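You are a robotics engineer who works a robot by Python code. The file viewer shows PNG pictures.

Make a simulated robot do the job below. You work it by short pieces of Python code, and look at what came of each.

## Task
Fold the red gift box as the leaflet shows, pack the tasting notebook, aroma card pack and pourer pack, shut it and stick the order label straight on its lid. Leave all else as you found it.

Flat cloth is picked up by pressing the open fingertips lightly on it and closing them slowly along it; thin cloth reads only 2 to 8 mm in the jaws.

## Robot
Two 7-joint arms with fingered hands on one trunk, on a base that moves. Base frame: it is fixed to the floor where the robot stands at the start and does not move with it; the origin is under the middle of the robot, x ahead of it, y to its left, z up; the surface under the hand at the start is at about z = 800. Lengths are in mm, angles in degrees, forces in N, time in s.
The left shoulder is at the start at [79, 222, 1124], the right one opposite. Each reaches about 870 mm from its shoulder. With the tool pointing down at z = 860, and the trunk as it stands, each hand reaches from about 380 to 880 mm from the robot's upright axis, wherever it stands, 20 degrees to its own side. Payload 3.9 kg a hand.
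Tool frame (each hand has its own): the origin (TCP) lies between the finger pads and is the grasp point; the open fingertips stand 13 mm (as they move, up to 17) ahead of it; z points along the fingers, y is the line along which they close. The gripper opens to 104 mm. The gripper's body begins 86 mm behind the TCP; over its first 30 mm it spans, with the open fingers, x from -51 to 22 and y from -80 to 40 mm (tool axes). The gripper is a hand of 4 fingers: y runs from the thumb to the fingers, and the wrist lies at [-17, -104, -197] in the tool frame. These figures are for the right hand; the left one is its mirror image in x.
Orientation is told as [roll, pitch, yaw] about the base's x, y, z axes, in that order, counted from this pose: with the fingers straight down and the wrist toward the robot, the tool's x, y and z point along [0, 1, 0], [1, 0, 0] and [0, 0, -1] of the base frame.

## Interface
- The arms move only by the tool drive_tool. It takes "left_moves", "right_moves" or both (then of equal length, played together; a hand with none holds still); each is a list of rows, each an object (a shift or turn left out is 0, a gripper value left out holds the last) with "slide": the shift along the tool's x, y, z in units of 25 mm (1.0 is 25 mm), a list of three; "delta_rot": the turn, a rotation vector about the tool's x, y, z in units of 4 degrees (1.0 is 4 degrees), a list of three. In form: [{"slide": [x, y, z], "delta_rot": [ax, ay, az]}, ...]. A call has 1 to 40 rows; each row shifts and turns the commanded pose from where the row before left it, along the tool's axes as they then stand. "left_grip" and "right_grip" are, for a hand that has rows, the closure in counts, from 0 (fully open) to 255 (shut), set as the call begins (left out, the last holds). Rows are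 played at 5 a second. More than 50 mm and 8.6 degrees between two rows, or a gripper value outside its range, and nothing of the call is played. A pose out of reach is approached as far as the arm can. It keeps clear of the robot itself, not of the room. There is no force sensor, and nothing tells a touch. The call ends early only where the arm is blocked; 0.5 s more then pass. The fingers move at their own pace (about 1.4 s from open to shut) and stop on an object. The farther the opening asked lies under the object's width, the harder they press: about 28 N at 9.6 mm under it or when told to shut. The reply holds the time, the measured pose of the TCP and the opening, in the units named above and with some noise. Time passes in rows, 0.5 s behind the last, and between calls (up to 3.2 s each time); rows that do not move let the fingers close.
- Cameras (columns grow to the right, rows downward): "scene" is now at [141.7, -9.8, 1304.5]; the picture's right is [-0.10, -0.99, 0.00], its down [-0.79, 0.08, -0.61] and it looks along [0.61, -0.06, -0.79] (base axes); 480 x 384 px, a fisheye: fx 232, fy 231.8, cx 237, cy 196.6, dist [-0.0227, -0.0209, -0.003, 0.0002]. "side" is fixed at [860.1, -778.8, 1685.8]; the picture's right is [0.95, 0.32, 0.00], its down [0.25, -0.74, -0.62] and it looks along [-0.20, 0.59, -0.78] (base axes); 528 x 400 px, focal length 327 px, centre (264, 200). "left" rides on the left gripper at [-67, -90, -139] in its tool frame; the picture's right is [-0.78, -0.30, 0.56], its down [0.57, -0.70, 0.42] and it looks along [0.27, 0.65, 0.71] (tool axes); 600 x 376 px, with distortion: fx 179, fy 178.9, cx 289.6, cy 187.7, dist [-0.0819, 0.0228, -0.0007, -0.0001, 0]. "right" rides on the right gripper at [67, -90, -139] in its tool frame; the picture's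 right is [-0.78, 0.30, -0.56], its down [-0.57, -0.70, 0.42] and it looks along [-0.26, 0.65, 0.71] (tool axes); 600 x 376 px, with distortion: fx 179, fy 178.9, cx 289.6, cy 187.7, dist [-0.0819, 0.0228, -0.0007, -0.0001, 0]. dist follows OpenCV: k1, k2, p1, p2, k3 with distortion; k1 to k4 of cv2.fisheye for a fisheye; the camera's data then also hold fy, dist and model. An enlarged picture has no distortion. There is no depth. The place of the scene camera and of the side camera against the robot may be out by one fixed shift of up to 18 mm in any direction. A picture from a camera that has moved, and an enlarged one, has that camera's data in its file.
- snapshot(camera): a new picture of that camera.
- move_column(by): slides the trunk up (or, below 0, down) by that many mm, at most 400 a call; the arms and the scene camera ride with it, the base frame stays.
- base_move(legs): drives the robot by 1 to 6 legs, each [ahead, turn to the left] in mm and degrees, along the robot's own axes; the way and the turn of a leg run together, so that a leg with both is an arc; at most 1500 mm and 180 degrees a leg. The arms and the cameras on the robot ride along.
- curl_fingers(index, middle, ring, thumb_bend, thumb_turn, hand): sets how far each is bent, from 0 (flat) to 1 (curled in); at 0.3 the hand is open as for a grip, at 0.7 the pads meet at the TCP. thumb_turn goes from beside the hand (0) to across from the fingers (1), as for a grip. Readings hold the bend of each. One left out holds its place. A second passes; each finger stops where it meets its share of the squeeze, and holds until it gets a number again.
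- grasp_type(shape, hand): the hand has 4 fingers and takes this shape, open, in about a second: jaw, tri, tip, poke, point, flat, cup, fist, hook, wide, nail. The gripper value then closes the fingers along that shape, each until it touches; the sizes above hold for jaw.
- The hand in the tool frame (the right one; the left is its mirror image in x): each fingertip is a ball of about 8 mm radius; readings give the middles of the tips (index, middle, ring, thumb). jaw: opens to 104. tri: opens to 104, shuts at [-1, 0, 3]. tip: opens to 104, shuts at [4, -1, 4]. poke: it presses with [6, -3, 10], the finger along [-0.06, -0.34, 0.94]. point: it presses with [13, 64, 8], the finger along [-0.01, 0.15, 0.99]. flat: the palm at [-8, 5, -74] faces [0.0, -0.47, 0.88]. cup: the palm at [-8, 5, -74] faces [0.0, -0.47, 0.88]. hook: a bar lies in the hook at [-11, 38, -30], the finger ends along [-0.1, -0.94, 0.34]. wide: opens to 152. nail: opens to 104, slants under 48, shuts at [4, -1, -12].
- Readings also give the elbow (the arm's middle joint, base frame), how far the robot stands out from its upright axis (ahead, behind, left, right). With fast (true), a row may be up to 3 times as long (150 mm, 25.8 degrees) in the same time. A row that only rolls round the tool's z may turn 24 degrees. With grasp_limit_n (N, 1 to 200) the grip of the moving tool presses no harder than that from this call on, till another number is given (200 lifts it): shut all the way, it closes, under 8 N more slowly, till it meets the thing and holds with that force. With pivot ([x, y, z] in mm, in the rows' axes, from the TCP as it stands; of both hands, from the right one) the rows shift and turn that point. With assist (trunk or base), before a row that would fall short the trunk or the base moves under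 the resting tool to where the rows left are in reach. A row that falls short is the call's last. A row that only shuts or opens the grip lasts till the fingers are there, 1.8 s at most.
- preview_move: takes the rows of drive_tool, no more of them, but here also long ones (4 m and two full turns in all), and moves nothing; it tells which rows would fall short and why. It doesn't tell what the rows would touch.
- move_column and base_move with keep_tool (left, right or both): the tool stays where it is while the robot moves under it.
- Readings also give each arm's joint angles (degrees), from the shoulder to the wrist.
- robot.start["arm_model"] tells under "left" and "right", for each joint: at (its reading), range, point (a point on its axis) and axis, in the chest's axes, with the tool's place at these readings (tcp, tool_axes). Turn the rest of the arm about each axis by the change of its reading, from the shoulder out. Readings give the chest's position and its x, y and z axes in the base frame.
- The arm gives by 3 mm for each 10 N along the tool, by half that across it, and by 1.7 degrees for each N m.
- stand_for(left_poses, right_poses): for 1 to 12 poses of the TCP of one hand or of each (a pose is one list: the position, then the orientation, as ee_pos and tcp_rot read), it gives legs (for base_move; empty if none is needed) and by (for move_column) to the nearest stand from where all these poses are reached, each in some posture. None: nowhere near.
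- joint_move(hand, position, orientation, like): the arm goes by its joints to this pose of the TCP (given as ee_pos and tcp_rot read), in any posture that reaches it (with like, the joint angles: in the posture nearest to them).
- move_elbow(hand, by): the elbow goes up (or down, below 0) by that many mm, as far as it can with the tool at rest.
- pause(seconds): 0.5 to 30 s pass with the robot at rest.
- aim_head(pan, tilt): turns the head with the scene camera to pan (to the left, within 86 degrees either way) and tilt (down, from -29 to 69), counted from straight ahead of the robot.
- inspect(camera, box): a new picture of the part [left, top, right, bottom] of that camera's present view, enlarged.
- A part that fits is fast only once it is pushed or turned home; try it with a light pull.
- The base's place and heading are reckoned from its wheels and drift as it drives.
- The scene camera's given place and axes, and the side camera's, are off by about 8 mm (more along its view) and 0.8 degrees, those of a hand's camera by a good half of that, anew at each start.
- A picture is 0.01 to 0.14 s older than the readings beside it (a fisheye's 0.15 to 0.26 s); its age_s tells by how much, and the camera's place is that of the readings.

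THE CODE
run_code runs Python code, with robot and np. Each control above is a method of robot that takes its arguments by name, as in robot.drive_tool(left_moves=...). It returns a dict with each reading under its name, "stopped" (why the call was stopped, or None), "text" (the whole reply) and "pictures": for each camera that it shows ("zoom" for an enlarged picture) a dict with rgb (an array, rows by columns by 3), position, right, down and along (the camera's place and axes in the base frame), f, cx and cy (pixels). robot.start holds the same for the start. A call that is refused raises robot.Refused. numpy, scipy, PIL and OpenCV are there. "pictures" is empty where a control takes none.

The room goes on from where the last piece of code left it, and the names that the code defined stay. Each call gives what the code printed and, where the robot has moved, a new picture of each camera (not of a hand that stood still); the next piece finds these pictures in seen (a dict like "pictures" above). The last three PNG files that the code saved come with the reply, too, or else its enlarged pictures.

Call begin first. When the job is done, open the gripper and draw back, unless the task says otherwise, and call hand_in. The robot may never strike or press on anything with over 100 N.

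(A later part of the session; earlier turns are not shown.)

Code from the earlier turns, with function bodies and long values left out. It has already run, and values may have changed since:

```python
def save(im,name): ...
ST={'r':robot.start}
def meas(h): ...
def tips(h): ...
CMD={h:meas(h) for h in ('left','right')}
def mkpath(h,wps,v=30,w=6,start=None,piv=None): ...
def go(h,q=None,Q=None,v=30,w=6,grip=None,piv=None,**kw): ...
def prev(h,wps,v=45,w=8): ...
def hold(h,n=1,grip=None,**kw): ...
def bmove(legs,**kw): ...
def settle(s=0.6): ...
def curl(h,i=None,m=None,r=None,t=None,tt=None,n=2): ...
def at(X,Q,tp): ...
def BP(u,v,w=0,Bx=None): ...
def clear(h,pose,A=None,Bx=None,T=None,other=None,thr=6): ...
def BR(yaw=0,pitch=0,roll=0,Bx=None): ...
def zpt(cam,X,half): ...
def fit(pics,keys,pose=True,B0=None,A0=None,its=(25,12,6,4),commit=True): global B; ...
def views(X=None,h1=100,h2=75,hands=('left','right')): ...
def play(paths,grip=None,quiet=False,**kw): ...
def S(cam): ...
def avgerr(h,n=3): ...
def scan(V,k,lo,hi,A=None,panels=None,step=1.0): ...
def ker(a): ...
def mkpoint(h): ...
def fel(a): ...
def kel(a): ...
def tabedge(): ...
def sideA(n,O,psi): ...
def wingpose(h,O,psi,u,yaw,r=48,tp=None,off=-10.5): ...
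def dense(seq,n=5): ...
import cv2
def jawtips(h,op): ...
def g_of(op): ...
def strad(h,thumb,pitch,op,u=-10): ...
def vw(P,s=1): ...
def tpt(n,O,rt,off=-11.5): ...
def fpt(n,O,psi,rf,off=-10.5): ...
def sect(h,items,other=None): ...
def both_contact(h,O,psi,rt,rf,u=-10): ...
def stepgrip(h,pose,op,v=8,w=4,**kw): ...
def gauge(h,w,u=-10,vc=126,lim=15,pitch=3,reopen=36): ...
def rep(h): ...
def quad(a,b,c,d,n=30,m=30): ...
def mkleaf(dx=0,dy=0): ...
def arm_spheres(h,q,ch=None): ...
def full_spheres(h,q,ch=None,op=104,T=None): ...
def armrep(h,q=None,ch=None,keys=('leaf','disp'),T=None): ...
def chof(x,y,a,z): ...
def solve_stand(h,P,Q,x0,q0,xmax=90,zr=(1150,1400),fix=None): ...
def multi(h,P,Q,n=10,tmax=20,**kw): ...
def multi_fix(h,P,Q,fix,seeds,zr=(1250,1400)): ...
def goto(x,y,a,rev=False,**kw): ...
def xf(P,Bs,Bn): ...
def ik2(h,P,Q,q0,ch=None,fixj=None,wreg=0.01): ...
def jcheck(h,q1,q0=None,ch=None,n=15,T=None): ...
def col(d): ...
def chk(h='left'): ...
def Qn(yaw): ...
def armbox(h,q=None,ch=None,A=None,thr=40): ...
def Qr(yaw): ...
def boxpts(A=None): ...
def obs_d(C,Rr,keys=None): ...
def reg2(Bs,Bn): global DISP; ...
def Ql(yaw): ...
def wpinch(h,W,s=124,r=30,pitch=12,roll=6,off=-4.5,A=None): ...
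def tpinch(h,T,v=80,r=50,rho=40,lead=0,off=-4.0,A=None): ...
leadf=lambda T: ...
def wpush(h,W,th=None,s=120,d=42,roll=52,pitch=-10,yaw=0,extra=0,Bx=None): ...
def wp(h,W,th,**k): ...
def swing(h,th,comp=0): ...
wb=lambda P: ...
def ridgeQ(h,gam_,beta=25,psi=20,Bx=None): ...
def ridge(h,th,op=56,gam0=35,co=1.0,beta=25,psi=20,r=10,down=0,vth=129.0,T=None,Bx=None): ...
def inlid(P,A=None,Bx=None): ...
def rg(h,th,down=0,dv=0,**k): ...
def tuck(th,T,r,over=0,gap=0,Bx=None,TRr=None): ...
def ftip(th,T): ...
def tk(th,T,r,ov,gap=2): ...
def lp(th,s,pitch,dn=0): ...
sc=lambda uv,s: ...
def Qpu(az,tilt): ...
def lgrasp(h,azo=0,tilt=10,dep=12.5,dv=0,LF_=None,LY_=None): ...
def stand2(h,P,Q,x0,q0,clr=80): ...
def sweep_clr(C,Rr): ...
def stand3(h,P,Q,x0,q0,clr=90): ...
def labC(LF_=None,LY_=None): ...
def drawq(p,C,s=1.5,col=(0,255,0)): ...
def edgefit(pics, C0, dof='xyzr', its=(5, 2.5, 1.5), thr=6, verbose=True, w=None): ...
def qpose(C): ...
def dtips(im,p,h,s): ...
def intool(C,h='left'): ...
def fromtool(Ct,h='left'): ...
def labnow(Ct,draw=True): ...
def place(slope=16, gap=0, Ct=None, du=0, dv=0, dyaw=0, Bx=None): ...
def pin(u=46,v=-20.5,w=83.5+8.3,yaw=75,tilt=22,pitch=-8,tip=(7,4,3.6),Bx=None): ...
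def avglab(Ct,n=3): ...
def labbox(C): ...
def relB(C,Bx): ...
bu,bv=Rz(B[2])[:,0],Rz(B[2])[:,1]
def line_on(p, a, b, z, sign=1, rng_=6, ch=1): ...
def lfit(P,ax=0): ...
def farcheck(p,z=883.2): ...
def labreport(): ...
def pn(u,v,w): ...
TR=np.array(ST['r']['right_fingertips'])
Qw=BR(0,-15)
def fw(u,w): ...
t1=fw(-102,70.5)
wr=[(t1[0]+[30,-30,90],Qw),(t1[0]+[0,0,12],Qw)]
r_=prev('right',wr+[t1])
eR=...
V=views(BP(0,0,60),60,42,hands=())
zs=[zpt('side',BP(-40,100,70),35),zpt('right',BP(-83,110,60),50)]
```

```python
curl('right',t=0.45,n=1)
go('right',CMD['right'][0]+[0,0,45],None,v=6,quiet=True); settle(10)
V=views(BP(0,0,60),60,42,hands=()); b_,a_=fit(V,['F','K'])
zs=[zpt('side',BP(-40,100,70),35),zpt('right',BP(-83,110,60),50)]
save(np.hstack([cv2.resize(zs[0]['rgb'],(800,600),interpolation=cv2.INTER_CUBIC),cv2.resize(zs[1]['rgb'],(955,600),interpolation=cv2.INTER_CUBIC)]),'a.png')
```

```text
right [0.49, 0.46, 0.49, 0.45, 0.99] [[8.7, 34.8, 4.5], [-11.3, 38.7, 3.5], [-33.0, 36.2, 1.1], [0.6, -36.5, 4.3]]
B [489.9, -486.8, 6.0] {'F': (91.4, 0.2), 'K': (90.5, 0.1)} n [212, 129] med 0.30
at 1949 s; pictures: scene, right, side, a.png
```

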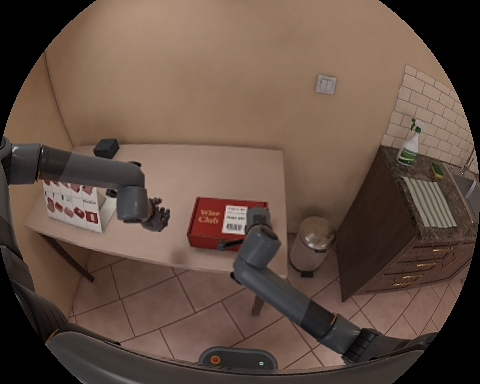

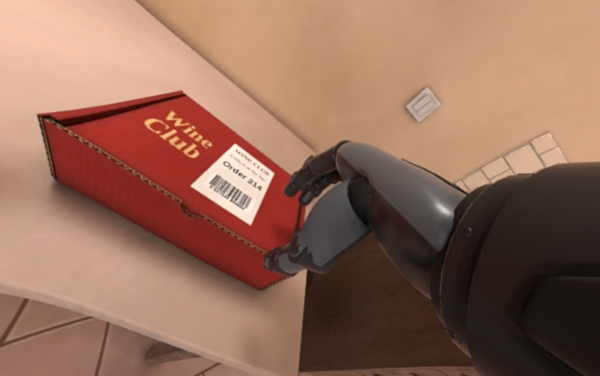

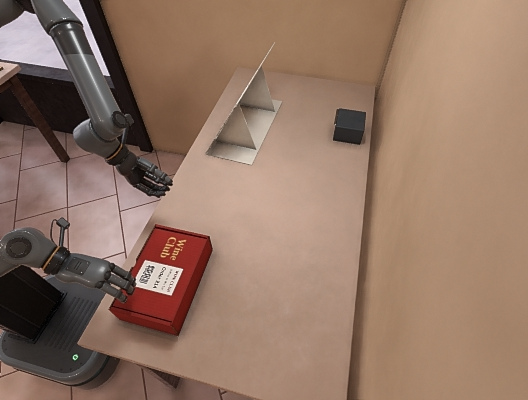

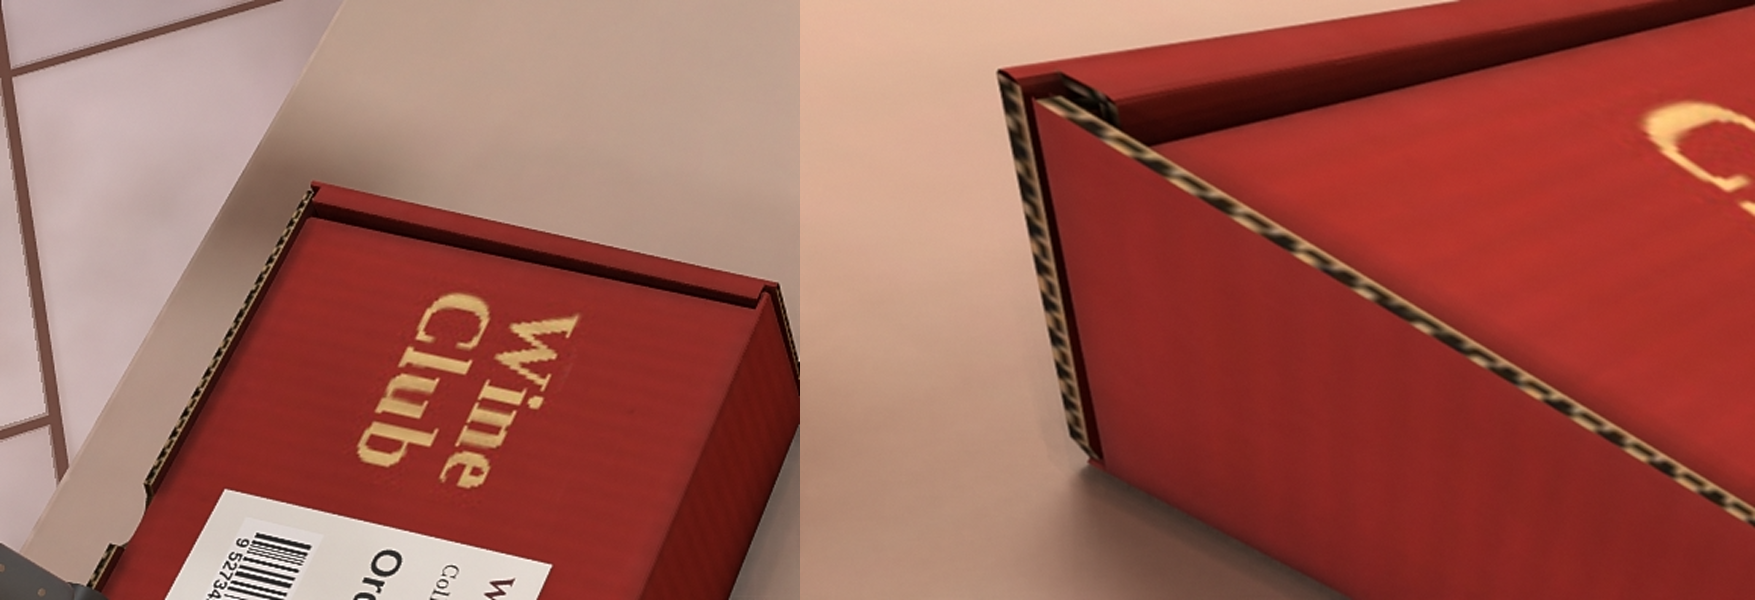

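```python
hold('right',4,g_of(62),grasp_limit_n=30); settle(0.6); TR=np.array(ST['r']['right_fingertips'])
def fl(u,w): return at(BP(u,-7,w),Qw,TR[0])-eR,Qw
go('right',*fl(-42,105),v=12,quiet=True); go('right',*fl(-42,84.5),v=4,quiet=True); print(avgerr('right',1)-eR,wb(tips('right')).round(1))
go('right',*fl(-35,84.5),v=1.5,quiet=True); print(avgerr('right',1)-eR,wb(tips('right')).round(1))
go('right',*fl(-35,125),v=5,quiet=True)
wr=[(np.array([440,-700,990.]),BR(0,-15))]; r_=prev('right',wr)
if 'every row' in r_['text']: play({'right':mkpath('right',wr,v=20)})
V=views(BP(0,0,60),60,42,hands=()); fit(V,['F','K'])
CL=np.array([BP(-60,16,80.3),BP(-60,-59,80.3),BP(53,-59,81.8),BP(53,16,81.8)])
labreport()
```

```text
[ 0.2 -1.3  3.1] [[ -42.    -8.5   88.1]
 [ -41.   -29.1   89. ]
 [ -42.7  -50.9   90.9]
 [-116.8  -17.7   68.2]]
[-0.8 -1.1  2.3] [[ -36.    -8.    87.2]
 [ -33.8  -28.5   87.3]
 [ -36.6  -50.4   89.8]
 [-110.9  -17.4   67.5]]
every row is in reach
right fingertips at the last pose, as now bent (base frame): [[477.0, -685.0, 996.0], [481.0, -705.0, 996.0], [481.0, -728.0, 999.0], [403.0, -702.0, 977.0]]
right pos [ 438.5 -701.1  990.6] rpy [  0.3 -15.1   6. ] err [-1.5 -1.1  0.6] rot err [ 0.3 -0.1  0.1]
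B [489.4, -486.5, 5.9] {'F': (91.6, 0.2), 'K': (89.9, 0.1)} n [255, 175] med 0.43
B [489.6, -486.8, 5.8] {} n [250] med 0.63
  centre [ -2.8 -21.7  81. ] yaw 0.1
B [489.3, -486.2, 5.9] {} n [176] med 0.23
  centre [ -4.2 -21.5  81. ] yaw -0.3
at 1960 s; pictures: scene, right, side, a.png
```

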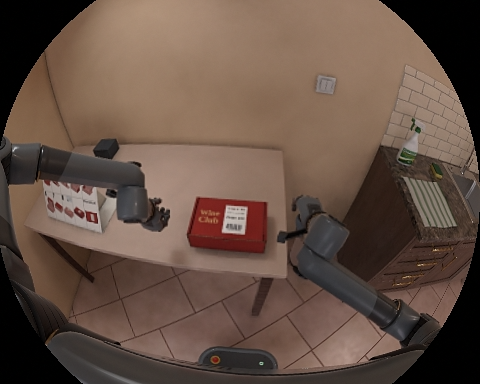

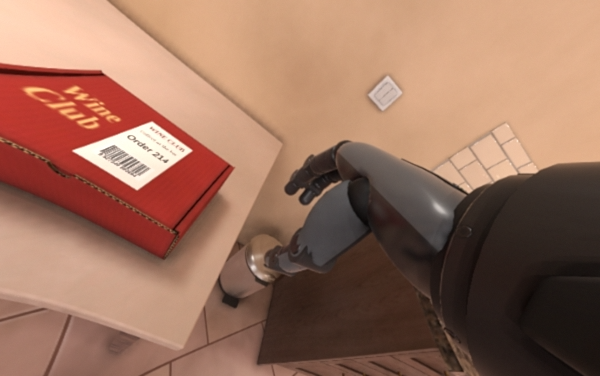

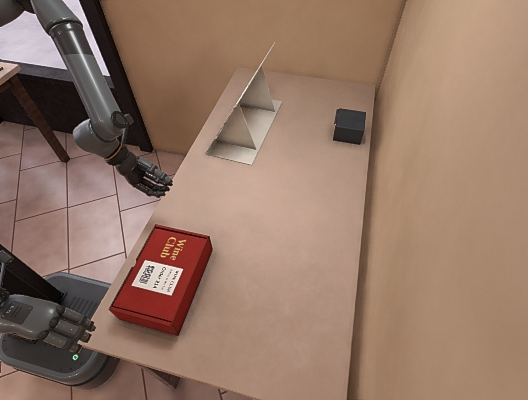

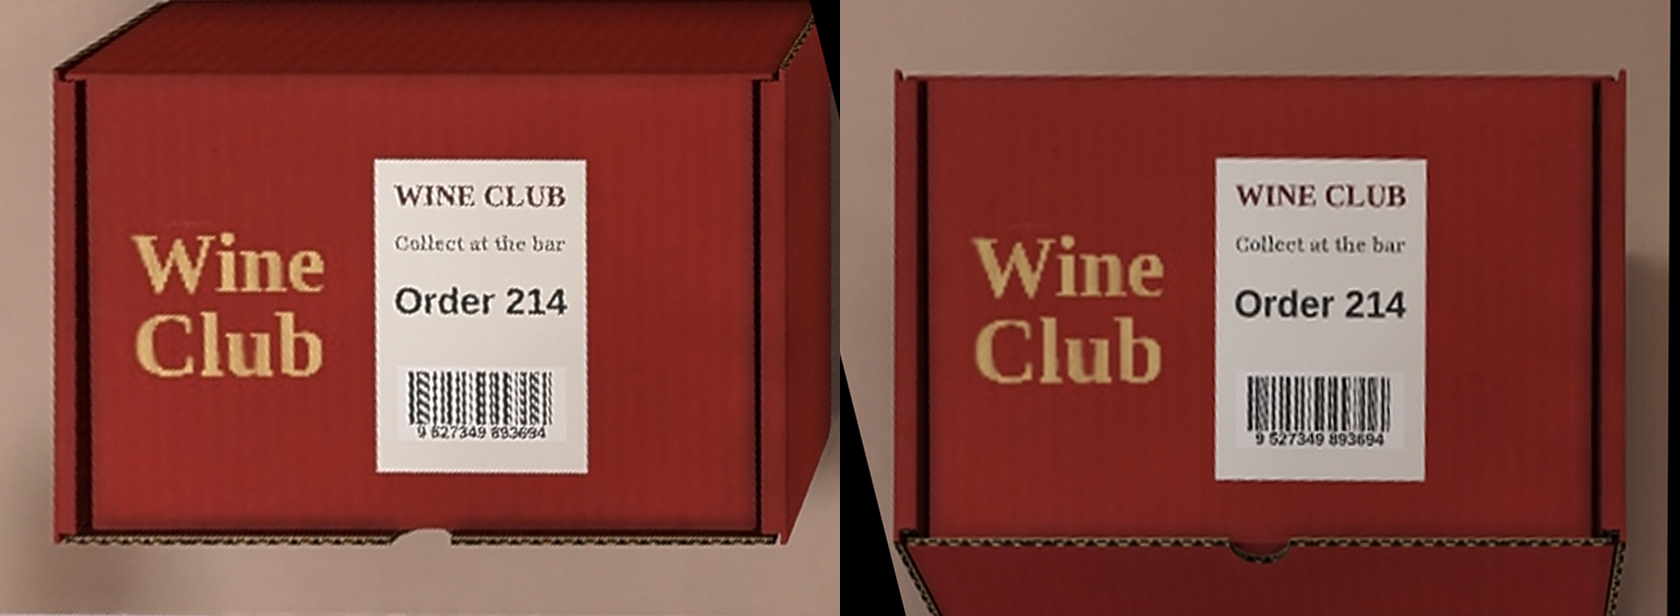

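```python
play({'left':mkpath('left',[(CMD['left'][0]+[0,0,30],None)],v=10),'right':mkpath('right',[(CMD['right'][0]+[20,-30,0],None)],v=10)},grip={'left':0,'right':0},quiet=True)
col(60); r=bmove([[-160,0]]); settle(15)
p0=robot.start['pictures']['side']['rgb']; p1=S('side')['rgb']
crop=lambda im:cv2.resize(im[30:180,190:390],None,fx=4.2,fy=4.2,interpolation=cv2.INTER_CUBIC)
zb=zpt('side',BP(0,0,60),62)
save(np.vstack([np.hstack([crop(p0),crop(p1)]),np.hstack([cv2.resize(p0,(840,636)),cv2.resize(zb['rgb'],(840,636),interpolation=cv2.INTER_CUBIC)])]),'a.png')
print(meas('left')[0],meas('right')[0],ST['r']['left_gripper_width'],ST['r']['right_gripper_width'])
```

```text
col [-109.6, -624.9, 1387.4] L [ 410.6 -276.2 1079.7] R [ 459.5 -728.9 1050.3]
[-270.4, -644.4, 6.3] [624.0, 240.0, 527.0, 487.0]
[ 250.7 -293.1 1079.2] [ 299.8 -744.5 1050.9] 101.2 101.6
at 1981 s; pictures: scene, right, left, side, a.png
```

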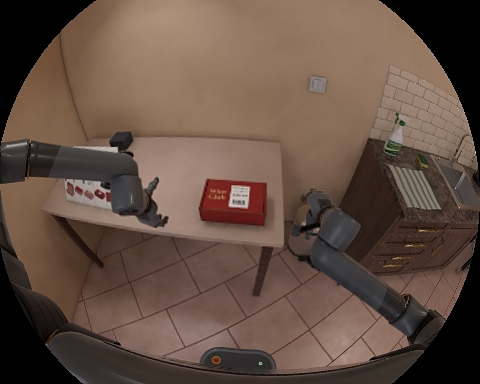

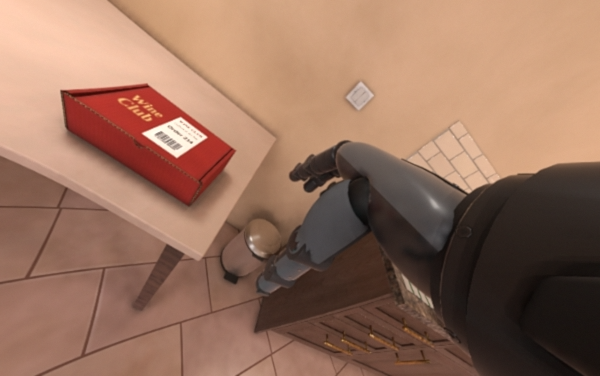

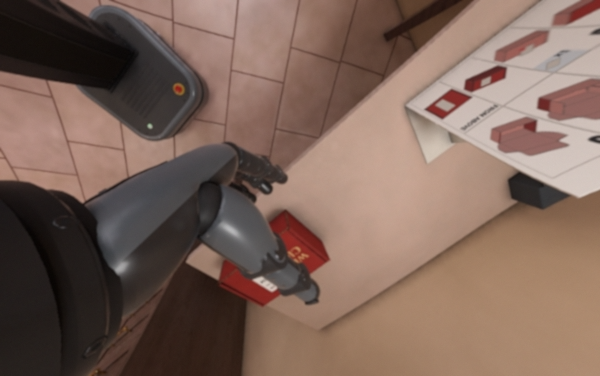

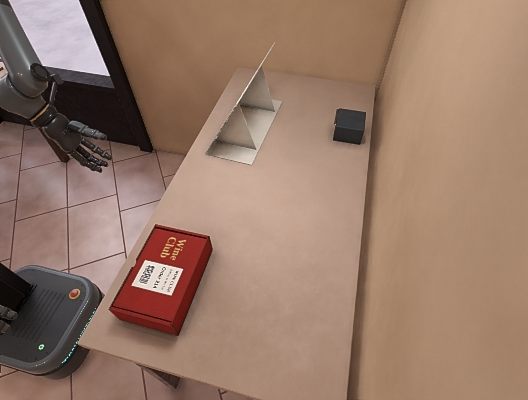

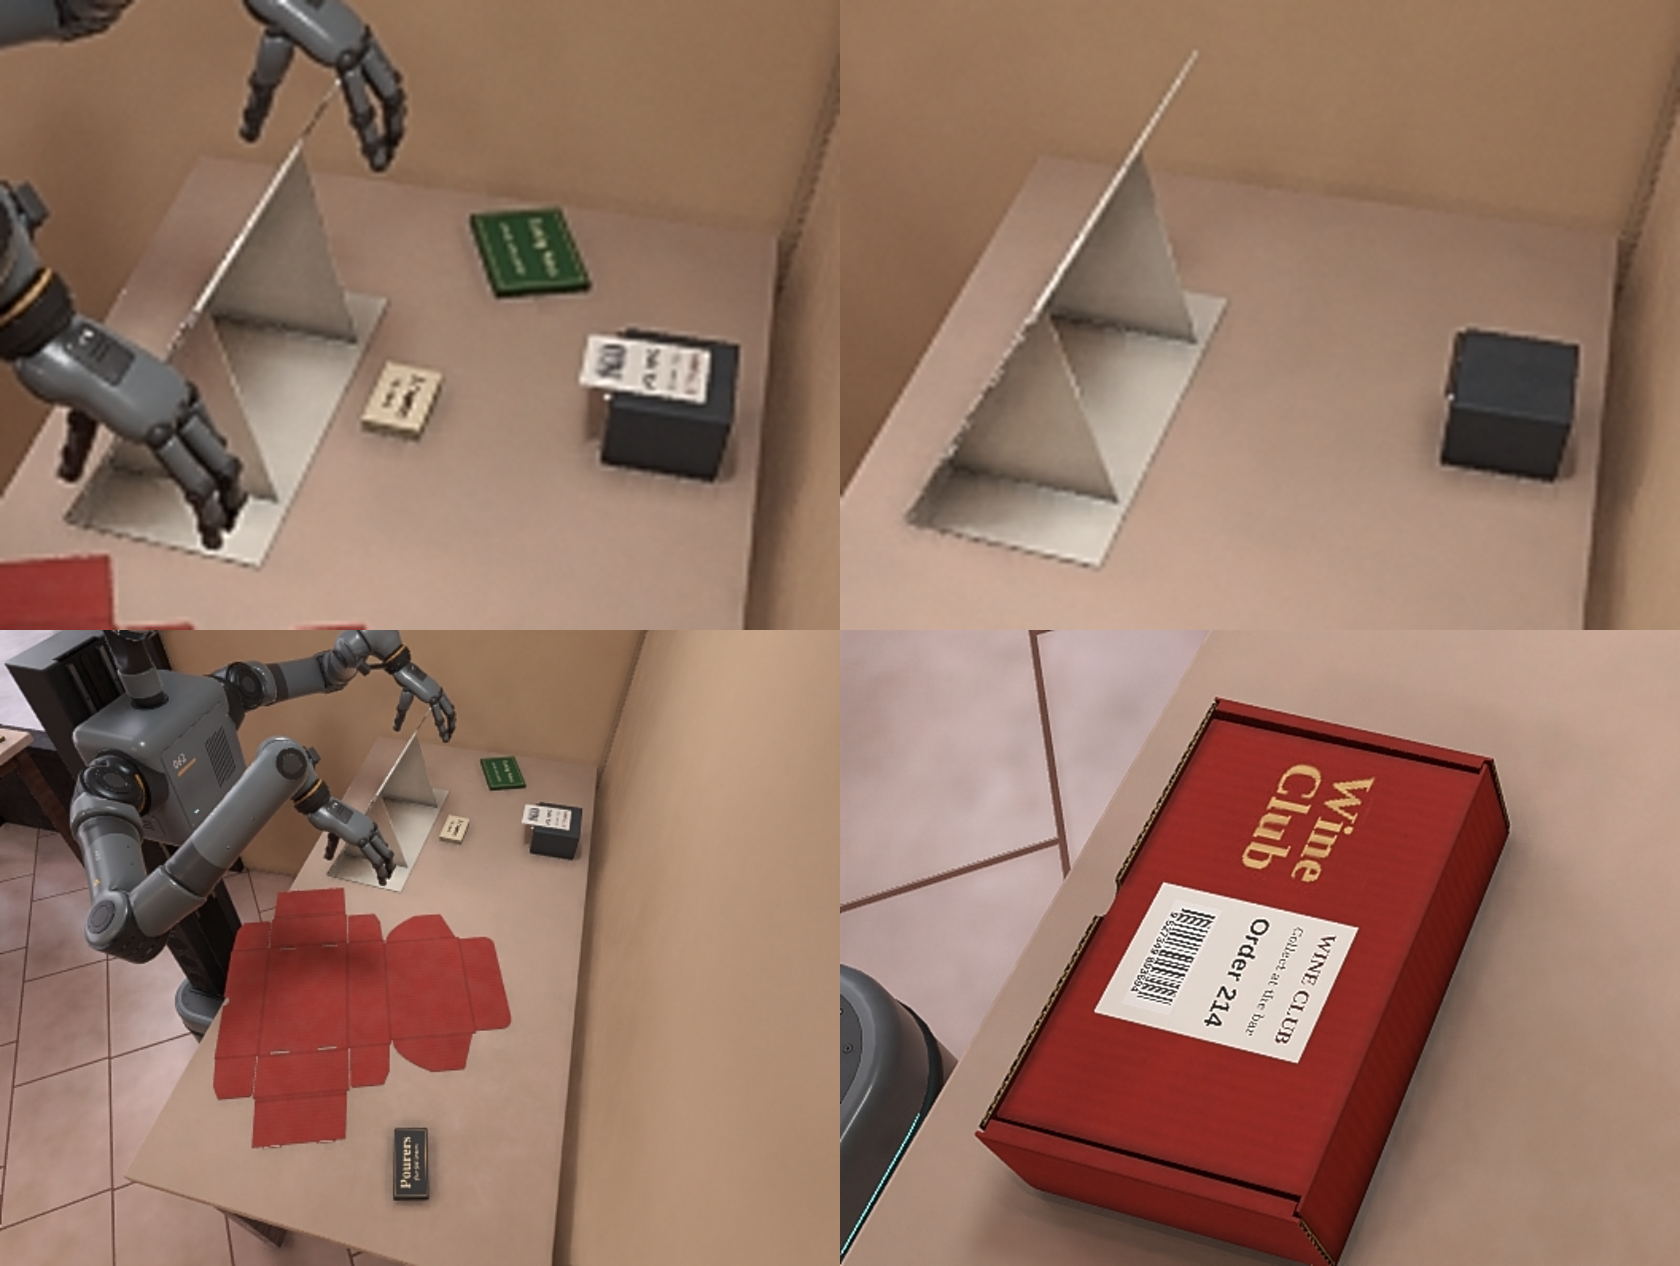

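Request:
hand_in()

```text
Handed in.
```

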